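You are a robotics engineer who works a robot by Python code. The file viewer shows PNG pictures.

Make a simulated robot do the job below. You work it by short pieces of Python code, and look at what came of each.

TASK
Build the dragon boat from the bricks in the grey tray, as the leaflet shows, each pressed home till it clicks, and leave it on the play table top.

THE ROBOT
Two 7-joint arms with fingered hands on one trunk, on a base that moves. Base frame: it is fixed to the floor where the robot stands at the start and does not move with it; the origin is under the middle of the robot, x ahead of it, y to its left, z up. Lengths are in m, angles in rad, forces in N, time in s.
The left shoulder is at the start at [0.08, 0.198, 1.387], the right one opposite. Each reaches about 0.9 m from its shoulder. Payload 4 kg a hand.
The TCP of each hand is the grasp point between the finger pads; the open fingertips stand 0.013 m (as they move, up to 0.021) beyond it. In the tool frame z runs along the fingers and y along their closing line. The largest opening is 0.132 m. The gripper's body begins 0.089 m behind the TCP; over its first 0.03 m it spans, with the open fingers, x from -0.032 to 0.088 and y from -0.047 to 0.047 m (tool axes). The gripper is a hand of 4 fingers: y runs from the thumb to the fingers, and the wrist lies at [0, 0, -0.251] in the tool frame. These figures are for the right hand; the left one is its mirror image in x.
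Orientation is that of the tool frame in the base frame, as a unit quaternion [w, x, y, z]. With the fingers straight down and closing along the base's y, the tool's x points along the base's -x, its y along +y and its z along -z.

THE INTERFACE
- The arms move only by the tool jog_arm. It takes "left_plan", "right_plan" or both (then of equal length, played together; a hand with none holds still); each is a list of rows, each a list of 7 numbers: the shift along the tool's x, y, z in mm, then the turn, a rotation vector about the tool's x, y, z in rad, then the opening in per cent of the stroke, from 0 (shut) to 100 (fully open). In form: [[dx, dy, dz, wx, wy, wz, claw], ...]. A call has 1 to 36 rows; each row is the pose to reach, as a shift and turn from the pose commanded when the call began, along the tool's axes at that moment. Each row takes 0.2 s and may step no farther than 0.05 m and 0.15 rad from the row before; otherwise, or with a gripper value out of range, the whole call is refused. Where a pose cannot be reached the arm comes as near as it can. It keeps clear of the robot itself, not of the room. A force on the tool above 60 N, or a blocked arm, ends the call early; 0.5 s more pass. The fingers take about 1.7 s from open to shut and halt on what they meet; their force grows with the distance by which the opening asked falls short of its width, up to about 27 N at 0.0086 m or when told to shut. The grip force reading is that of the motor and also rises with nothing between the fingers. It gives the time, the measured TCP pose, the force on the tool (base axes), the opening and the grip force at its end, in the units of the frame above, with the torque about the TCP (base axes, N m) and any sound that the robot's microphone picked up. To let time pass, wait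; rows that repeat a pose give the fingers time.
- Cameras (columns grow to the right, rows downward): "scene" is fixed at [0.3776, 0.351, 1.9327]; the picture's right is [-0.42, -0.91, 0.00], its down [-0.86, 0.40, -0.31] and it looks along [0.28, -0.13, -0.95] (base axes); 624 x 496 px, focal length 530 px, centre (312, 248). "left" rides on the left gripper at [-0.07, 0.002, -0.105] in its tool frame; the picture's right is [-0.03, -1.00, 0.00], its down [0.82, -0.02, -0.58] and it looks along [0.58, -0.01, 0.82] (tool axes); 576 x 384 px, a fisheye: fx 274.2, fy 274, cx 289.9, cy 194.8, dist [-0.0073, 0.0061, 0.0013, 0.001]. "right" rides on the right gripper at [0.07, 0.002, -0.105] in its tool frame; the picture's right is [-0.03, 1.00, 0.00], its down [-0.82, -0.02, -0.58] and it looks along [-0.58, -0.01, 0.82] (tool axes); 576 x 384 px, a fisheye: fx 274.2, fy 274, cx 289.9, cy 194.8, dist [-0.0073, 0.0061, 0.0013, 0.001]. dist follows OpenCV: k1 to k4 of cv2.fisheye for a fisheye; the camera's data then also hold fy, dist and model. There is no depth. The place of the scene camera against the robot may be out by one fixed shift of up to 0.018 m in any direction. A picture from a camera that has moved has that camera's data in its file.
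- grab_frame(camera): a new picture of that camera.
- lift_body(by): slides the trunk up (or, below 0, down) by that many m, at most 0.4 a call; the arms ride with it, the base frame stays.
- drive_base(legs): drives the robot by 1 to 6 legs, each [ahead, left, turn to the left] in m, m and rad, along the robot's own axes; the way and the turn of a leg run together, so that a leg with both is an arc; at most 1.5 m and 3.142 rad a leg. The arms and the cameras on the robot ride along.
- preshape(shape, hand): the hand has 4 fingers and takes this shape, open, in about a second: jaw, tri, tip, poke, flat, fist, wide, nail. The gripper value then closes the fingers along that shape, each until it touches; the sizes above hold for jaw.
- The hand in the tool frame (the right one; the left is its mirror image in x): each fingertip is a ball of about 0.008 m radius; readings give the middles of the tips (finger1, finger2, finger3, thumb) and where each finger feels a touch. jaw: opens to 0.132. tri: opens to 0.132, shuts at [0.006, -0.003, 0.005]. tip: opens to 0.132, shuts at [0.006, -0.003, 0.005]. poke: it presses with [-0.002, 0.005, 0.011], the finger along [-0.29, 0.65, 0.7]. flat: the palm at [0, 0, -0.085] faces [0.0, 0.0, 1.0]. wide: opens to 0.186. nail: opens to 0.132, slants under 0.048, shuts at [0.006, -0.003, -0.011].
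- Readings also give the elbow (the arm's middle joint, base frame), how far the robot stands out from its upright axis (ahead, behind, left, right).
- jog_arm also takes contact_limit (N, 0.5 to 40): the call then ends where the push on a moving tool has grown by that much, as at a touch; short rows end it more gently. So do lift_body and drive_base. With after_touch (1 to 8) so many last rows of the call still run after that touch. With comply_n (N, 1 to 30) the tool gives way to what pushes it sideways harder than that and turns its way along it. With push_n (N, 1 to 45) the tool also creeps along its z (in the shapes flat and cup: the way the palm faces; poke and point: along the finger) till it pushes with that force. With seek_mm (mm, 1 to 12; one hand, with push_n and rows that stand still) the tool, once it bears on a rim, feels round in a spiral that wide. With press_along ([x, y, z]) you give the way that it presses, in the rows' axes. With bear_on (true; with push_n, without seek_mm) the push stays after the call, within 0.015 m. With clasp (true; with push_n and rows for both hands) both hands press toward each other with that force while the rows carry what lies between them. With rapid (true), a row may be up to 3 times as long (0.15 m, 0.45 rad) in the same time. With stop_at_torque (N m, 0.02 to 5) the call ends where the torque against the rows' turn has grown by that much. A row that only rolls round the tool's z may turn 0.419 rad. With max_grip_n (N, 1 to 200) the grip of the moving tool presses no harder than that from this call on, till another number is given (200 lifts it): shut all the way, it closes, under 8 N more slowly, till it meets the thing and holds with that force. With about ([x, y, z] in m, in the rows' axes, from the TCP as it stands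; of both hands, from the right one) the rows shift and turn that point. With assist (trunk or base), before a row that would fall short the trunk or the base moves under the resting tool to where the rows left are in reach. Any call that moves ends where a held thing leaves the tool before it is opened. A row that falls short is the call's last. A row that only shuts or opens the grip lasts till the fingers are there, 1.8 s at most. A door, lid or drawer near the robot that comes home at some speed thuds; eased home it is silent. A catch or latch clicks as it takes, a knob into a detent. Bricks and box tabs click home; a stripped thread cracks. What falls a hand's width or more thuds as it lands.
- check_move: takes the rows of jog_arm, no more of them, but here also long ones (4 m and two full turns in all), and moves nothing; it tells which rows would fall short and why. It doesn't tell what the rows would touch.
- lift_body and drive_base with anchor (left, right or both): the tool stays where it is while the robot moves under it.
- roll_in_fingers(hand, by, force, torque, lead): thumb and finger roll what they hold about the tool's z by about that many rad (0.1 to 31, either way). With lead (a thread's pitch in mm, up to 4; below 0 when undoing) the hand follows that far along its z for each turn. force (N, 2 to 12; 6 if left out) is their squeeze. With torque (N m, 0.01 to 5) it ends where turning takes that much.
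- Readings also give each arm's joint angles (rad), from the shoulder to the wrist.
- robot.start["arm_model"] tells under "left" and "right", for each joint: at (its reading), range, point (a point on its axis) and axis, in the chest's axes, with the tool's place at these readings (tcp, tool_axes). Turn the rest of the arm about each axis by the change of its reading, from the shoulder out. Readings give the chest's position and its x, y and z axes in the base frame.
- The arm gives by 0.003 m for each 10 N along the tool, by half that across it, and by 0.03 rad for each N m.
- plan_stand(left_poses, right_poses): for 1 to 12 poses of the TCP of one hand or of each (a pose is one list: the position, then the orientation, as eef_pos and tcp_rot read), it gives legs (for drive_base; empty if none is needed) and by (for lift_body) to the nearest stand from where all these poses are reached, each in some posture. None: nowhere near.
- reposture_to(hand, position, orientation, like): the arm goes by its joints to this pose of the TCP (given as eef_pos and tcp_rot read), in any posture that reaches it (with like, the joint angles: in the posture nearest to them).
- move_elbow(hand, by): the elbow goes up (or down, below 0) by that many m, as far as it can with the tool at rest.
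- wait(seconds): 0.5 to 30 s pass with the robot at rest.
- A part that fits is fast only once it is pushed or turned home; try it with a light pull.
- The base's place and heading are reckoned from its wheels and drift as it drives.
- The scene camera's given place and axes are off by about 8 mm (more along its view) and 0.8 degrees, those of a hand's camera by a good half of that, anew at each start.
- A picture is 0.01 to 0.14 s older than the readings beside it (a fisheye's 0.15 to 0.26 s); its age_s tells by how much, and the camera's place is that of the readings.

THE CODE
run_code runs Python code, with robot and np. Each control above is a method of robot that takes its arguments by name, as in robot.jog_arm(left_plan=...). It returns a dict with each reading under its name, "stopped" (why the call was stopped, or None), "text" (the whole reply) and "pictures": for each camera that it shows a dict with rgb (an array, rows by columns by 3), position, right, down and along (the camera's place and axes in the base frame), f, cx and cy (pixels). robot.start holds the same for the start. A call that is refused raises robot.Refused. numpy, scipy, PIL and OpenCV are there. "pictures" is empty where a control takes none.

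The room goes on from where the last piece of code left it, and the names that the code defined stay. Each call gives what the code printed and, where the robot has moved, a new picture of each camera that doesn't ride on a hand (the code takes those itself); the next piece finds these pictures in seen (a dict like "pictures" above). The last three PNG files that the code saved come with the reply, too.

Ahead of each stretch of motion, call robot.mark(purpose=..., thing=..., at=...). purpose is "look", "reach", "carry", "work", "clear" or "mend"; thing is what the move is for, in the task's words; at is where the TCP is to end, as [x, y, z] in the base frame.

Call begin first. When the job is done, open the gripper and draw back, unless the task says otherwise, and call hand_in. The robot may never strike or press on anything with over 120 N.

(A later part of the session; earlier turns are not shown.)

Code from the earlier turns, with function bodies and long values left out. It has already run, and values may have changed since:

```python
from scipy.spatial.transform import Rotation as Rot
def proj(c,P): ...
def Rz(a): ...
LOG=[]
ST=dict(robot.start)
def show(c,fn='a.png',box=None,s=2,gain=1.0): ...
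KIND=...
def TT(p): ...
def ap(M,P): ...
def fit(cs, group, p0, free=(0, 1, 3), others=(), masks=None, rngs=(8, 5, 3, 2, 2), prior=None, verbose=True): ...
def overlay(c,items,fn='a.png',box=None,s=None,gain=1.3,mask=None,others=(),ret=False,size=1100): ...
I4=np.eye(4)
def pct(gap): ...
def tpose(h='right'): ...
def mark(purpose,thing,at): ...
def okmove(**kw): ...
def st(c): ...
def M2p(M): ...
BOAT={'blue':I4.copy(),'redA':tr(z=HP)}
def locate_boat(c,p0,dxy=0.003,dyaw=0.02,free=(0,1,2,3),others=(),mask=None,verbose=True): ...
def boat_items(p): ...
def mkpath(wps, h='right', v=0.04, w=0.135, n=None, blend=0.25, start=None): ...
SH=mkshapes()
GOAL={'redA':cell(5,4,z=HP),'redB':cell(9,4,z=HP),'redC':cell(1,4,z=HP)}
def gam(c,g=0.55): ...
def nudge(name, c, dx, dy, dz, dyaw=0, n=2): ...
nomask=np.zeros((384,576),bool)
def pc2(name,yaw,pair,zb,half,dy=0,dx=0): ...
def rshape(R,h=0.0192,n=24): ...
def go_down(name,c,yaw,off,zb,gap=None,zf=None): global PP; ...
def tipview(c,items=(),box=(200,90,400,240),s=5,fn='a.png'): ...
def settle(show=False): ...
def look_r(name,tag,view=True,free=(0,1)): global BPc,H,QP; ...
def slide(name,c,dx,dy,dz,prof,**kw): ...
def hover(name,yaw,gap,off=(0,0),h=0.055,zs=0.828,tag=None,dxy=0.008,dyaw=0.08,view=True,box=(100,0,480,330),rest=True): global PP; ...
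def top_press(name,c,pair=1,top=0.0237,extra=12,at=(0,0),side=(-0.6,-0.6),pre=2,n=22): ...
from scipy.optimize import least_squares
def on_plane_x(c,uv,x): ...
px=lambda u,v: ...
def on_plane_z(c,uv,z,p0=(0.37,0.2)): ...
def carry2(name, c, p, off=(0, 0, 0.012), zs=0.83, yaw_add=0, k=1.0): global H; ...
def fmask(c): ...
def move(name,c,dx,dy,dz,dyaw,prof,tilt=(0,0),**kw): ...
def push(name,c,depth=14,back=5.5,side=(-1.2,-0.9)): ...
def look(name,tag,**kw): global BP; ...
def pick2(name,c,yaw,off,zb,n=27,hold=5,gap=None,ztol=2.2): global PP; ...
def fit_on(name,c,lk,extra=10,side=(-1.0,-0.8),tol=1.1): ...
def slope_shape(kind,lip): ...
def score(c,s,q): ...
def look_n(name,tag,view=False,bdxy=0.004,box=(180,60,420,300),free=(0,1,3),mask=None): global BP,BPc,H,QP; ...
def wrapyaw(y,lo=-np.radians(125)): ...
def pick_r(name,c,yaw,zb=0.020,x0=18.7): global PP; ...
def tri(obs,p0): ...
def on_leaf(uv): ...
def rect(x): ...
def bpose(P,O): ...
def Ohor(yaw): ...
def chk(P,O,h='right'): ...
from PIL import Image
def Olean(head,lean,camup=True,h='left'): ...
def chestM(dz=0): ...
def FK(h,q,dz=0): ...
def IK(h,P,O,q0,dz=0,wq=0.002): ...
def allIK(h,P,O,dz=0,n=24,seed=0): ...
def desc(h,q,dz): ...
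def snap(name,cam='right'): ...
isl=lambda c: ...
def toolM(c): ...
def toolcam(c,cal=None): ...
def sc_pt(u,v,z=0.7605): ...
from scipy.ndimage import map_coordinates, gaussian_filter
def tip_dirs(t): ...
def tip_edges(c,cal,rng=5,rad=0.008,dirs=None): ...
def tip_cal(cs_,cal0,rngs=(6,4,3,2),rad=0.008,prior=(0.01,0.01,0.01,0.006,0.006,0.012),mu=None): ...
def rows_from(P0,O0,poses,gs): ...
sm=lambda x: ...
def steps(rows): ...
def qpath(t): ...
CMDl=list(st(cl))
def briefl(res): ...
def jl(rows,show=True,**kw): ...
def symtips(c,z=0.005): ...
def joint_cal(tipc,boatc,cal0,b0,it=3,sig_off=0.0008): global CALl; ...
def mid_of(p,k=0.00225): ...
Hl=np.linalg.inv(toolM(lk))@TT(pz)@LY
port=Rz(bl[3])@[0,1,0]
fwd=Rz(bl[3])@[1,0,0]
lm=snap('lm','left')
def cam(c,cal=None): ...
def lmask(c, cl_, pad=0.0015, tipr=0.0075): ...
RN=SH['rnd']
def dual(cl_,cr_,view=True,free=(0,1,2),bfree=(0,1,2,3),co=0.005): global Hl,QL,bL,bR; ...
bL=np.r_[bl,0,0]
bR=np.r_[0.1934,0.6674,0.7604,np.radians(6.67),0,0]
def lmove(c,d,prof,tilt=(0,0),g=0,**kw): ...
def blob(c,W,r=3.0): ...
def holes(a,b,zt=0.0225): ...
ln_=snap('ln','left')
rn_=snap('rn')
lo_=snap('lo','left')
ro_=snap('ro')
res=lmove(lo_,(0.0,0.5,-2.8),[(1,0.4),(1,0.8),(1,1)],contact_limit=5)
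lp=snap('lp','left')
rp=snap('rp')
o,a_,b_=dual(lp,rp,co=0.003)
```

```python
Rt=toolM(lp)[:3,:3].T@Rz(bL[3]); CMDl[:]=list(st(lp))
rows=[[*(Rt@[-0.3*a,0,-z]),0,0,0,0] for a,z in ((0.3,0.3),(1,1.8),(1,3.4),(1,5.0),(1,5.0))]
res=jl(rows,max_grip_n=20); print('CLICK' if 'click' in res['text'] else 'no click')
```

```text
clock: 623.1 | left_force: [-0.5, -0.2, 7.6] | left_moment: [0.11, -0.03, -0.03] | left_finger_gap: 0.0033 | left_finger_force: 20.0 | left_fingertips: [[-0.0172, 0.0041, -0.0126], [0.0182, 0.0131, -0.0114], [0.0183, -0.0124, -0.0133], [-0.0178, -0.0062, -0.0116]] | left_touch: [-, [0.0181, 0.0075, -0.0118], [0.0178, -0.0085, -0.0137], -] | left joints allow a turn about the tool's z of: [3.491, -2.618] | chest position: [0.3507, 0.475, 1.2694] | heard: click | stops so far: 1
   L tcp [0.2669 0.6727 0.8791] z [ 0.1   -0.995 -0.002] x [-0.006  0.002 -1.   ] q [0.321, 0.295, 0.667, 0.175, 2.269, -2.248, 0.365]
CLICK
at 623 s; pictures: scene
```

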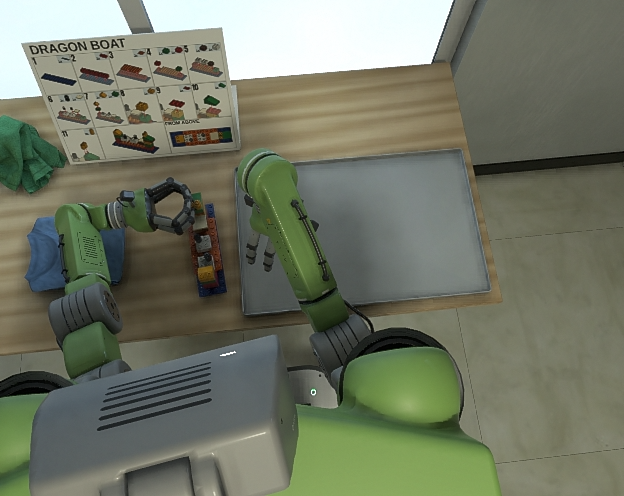

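```python
lq=snap('lq','left'); Rt=toolM(lq)[:3,:3].T@Rz(bL[3]); CMDl[:]=list(st(lq))
Pback=st(lq)[0]+port*0.11+[0,0,0.07]; mark('clear','dragon boat',Pback)
jl([[*(Rt@[0,0,z]),0,0,0,g_] for z,g_ in ((1.8,0),(2.4,pct(0.012)),(2.6,pct(0.024)),(2.8,pct(0.036)),(3.0,pct(0.036)),(3.0,pct(0.036)))])
lr=snap('lr','left'); rr=snap('rr'); print(ST.get('left_touch') if 'left_touch' in LOG[-1] else 'no touch')
show(gam(lr,0.75),'a.png',box=(160,150,460,380),s=4,gain=1.2)
```

```text
clock: 625.7 | left_force: [0.2, 0.1, 1.0] | left_moment: [-0.02, -0.01, -0.03] | left_finger_gap: 0.035 | left_finger_force: 0.1 | left_fingertips: [[-0.0178, 0.0256, -0.0099], [0.0181, 0.0264, -0.0106], [0.0179, -0.0255, -0.0113], [-0.0177, -0.026, -0.0106]] | left joints allow a turn about the tool's z of: [3.491, -2.618] | chest position: [0.3523, 0.4747, 1.2657] | stops so far: 1
   L tcp [0.2665 0.6748 0.8779] z [ 0.098 -0.995 -0.002] x [-0.009  0.001 -1.   ] q [0.325, 0.272, 0.67, 0.223, 2.283, -2.26, 0.403]
no touch
at 626 s; pictures: scene, a.png
```

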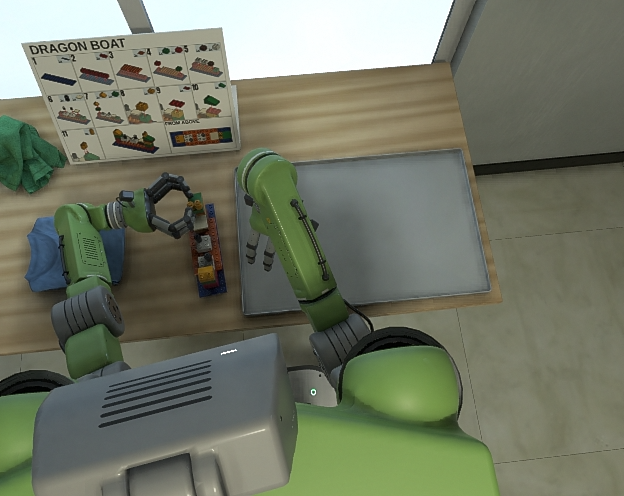

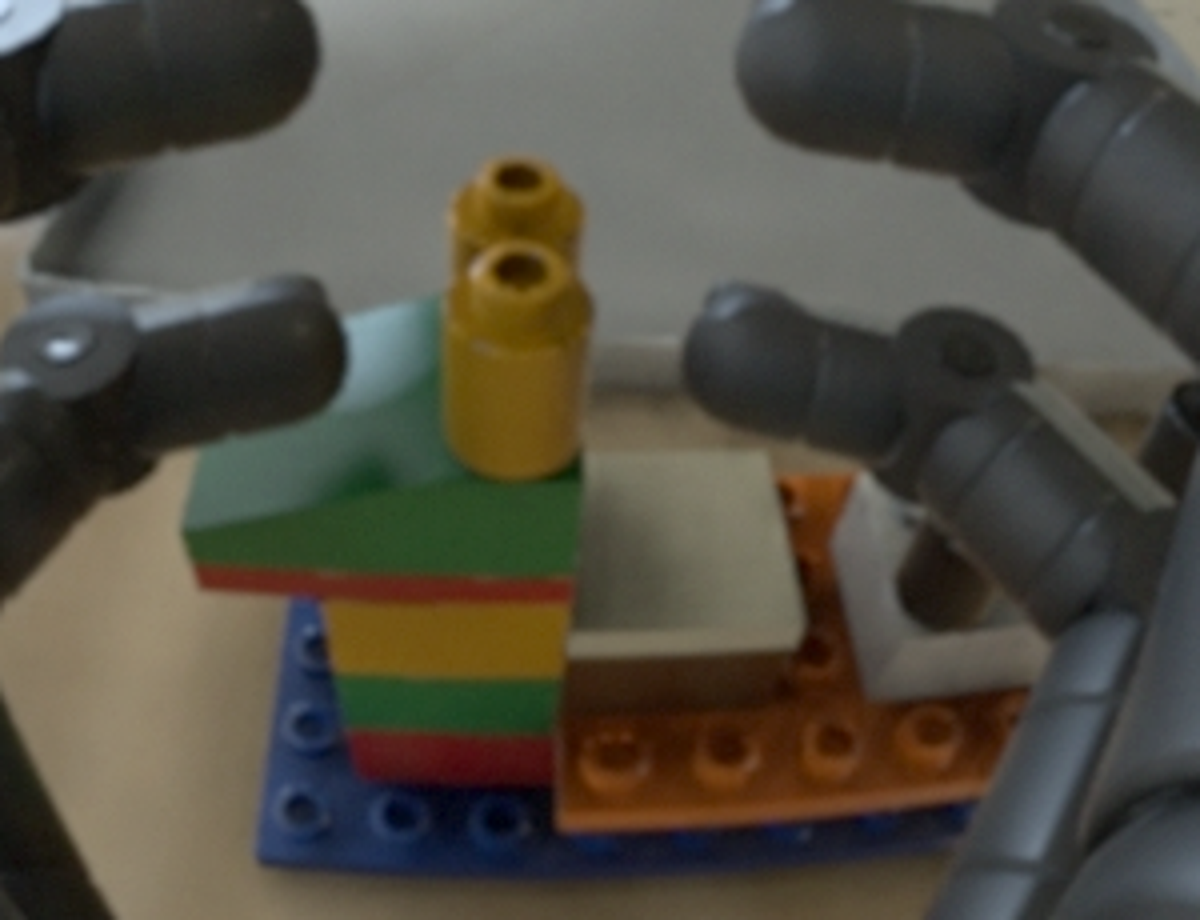

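```python
CMDl[:]=list(st(lr)); P0,O0=CMDl
rows=mkpath([(P0+port*0.025+[0,0,0.028],None,pct(0.04),0.014),(Pback+port*0.01-fwd*0.02,None,100,0.018)],h='left',start=(P0,O0)); assert okmove(left_plan=rows)
jl(rows+[rows[-1]]); settle(); lz=snap('lz','left'); rz=snap('rz'); sz=snap('sz','scene')
BOAT['coneA']=GOAL['coneA']; print(len(BOAT))
bL=locate_boat(lz,bL,0.005,0.02); bR=locate_boat(rz,bR,0.004,0.02)
show(gam(lz,0.75),'a.png',box=(170,170,490,384),s=4,gain=1.2)
show(gam(rz,0.75),'b.png',box=(230,130,450,330),s=5,gain=1.15)
show(sz,'c.png',box=(15,20,255,180),s=6)
print([ (i,t.split('heard:')[1].split('\n')[0]) for i,t in enumerate(LOG[-40:]) if 'heard:' in t])
```

```text
clock: 629.0 | left_force: [0.3, 0.2, 0.5] | left_moment: [-0.02, -0.02, 0.01] | left_finger_gap: 0.132 | left_finger_force: 0.1 | left_fingertips: [[-0.0174, 0.0743, 0.0059], [0.0174, 0.0739, 0.0066], [0.0181, -0.0738, 0.0053], [-0.0177, -0.074, 0.0052]] | left joints allow a turn about the tool's z of: [4.189, -2.094] | chest position: [0.3524, 0.4751, 1.2657] | stops so far: 1
   L tcp [0.2335 0.7918 0.9483] z [ 0.1   -0.995  0.004] x [-0.01  -0.005 -1.   ] q [0.576, 0.26, 0.967, 0.017, 2.635, -2.793, 0.876]
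21
boat fit mm [193.49 667.69 760.62] deg [5.71 0.   0.  ] n 1500 med|r| 0.36
boat fit mm [192.91 665.75 760.88] deg [6.51 0.   0.  ] n 1346 med|r| 0.34
[(36, ' click')]
at 630 s; pictures: scene, a.png, b.png, c.png
```

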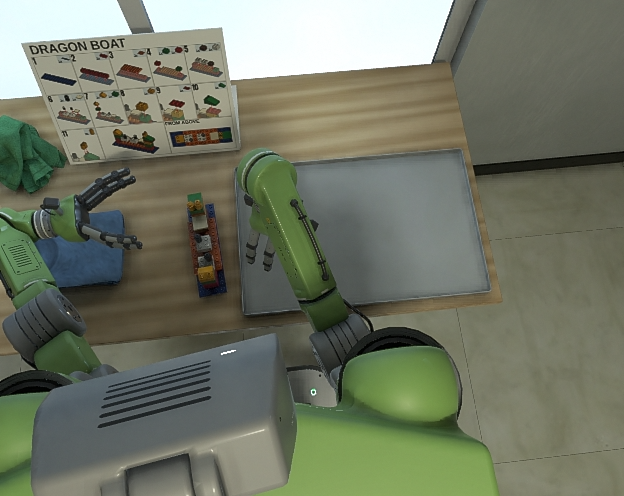

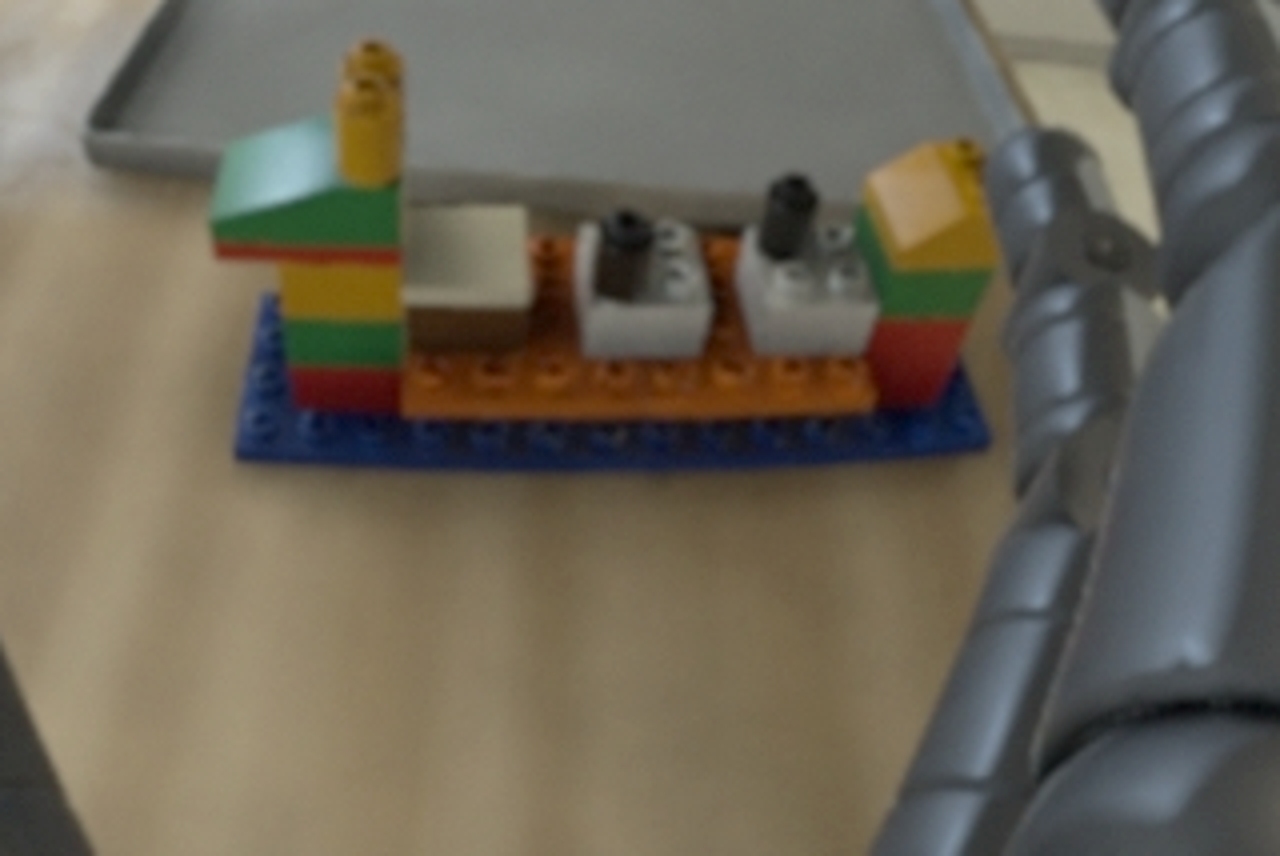

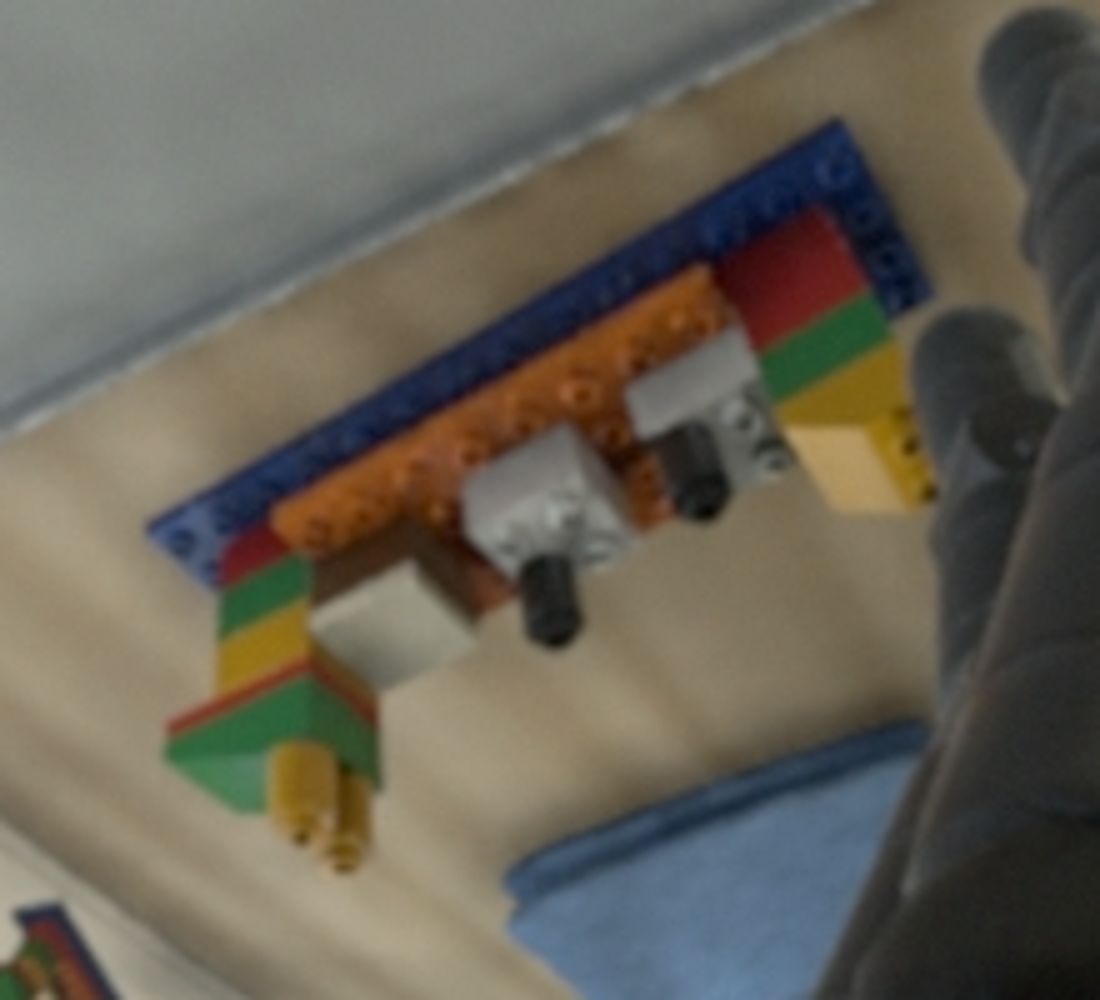

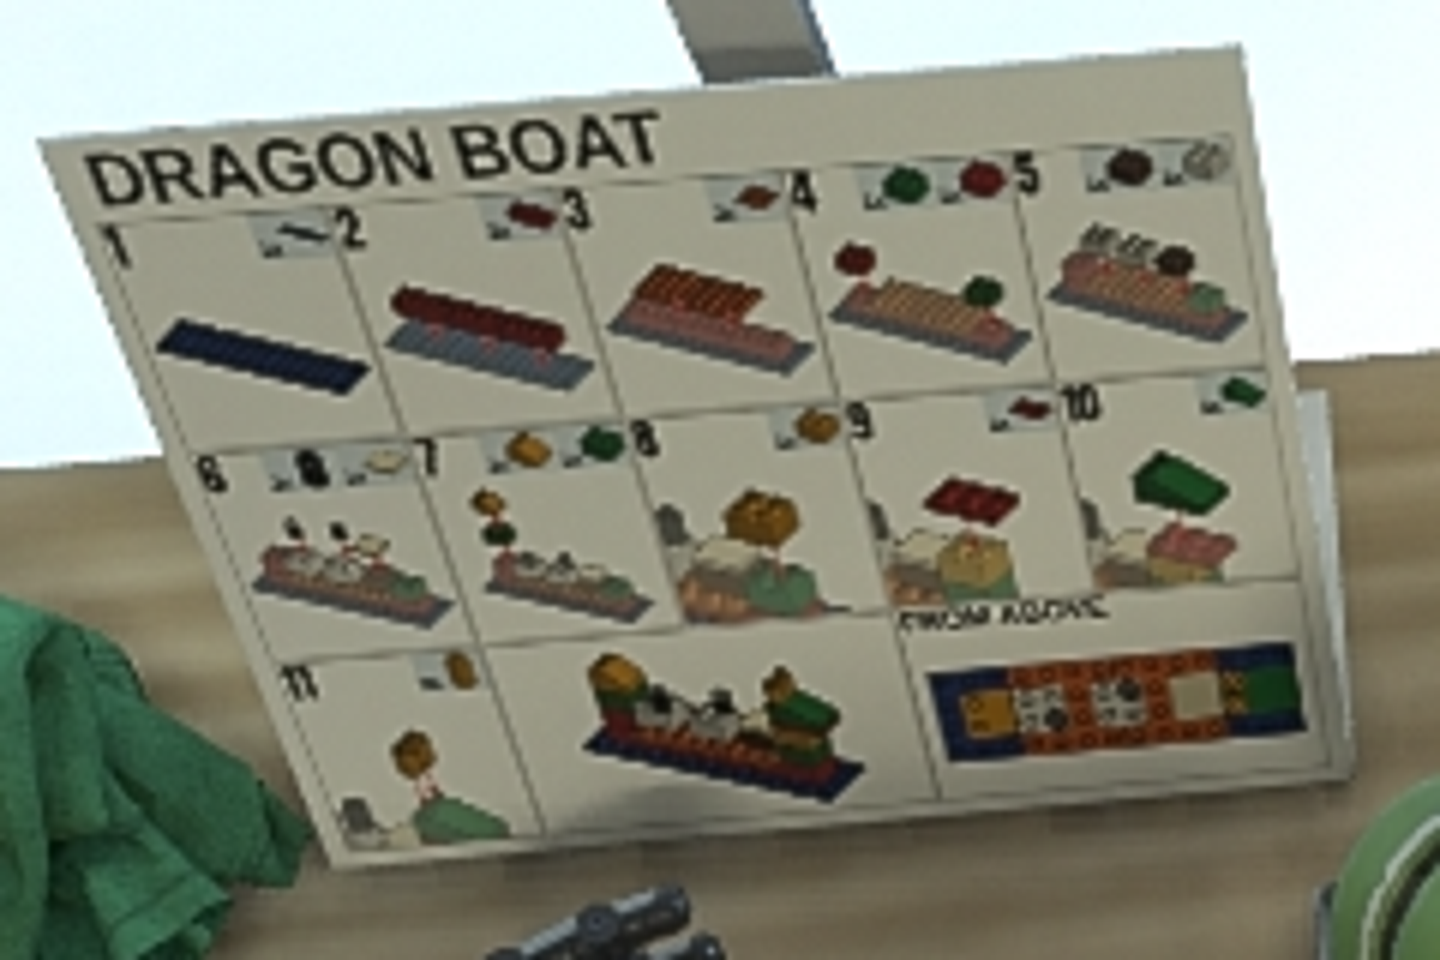

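```python
a=dict(lz); a['fix']=np.eye(4); b=dict(rz); b['fix']=TT(bL)@np.linalg.inv(TT(bR))
for nm in ['coneA','coneB']:
    oth=[(SH[KIND[k]],TT(bL)@M) for k,M in BOAT.items() if k!=nm]
    p=fit([a,b],[(RN,I4)],M2p(TT(bL)@GOAL[nm]),free=(0,1,2),rngs=(2,2),masks=[nomask,nomask],others=oth,verbose=False)
    print(nm,(M2p(np.linalg.inv(TT(bL)@GOAL[nm])@TT(p))[:3]*1000).round(2))
print('boat 6dof',end=' '); locate_boat(rz,bR,0,0,free=(0,1,2,3,4,5))
s0=robot.start['pictures']['scene']['rgb']
Image.fromarray(np.hstack([s0,sz['rgb']])).save('a.png')
overlay(gam(lz,0.75),boat_items(bL),'b.png',gain=1.2,box=(210,170,440,300),size=1300)
print(ST['left_finger_gap'],ST['right_finger_gap'],tpose('left')[0],tpose()[0])
```

```text
coneA [-0.08 -0.33 -1.29]
coneB [ 0.11  0.58 -1.48]
boat 6dof boat fit mm [192.92 665.99 760.91] deg [ 6.46  0.3  -0.03] n 1343 med|r| 0.33
0.132 0.1321 [0.2335 0.7918 0.9483] [0.1605 0.5007 0.9396]
at 630 s; pictures: a.png, b.png
```

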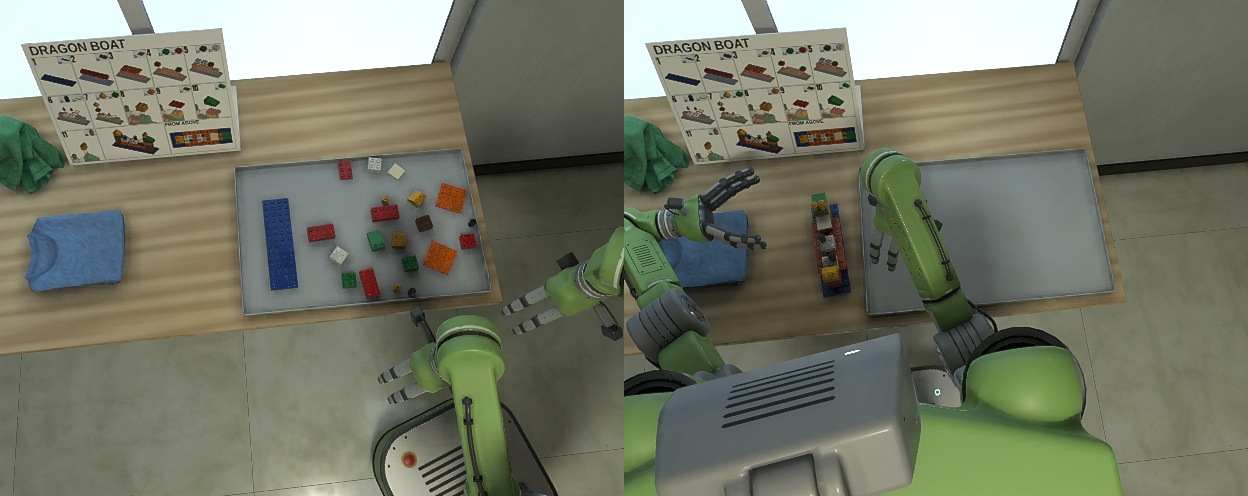

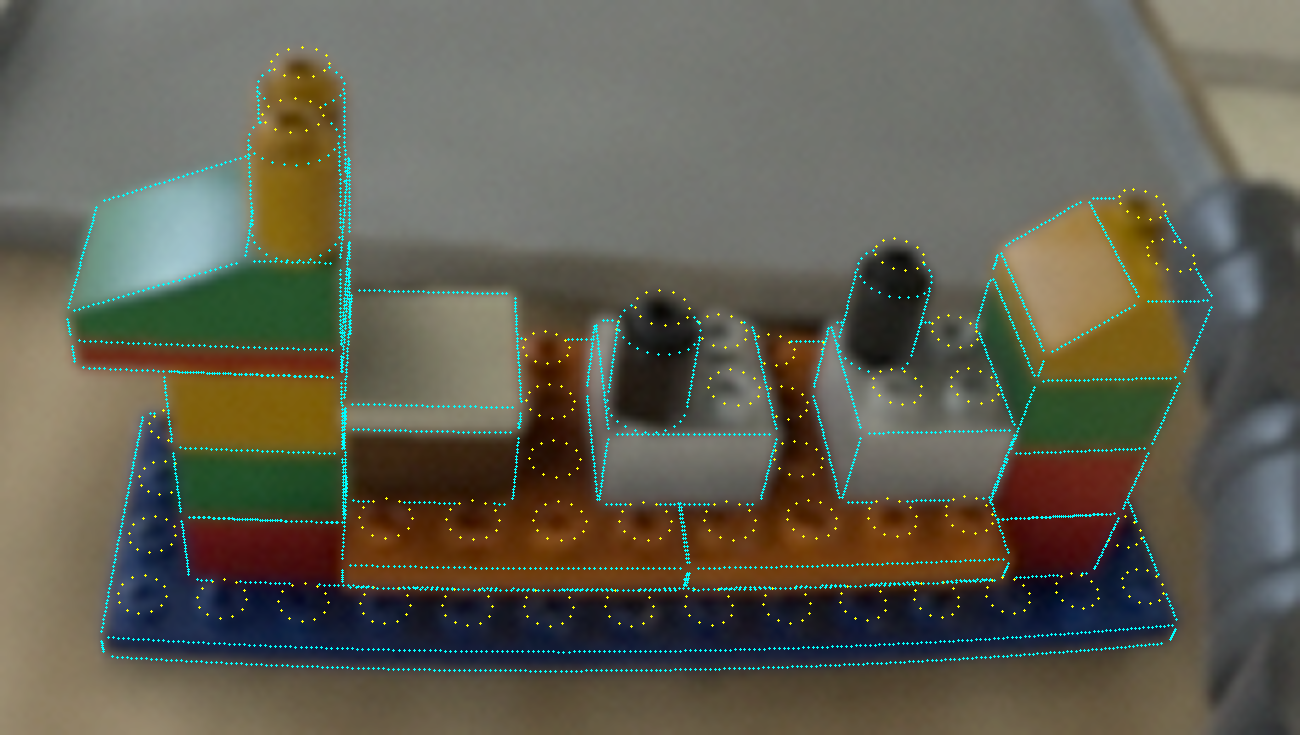

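Request:
hand_in()

```text
Handed in.
```

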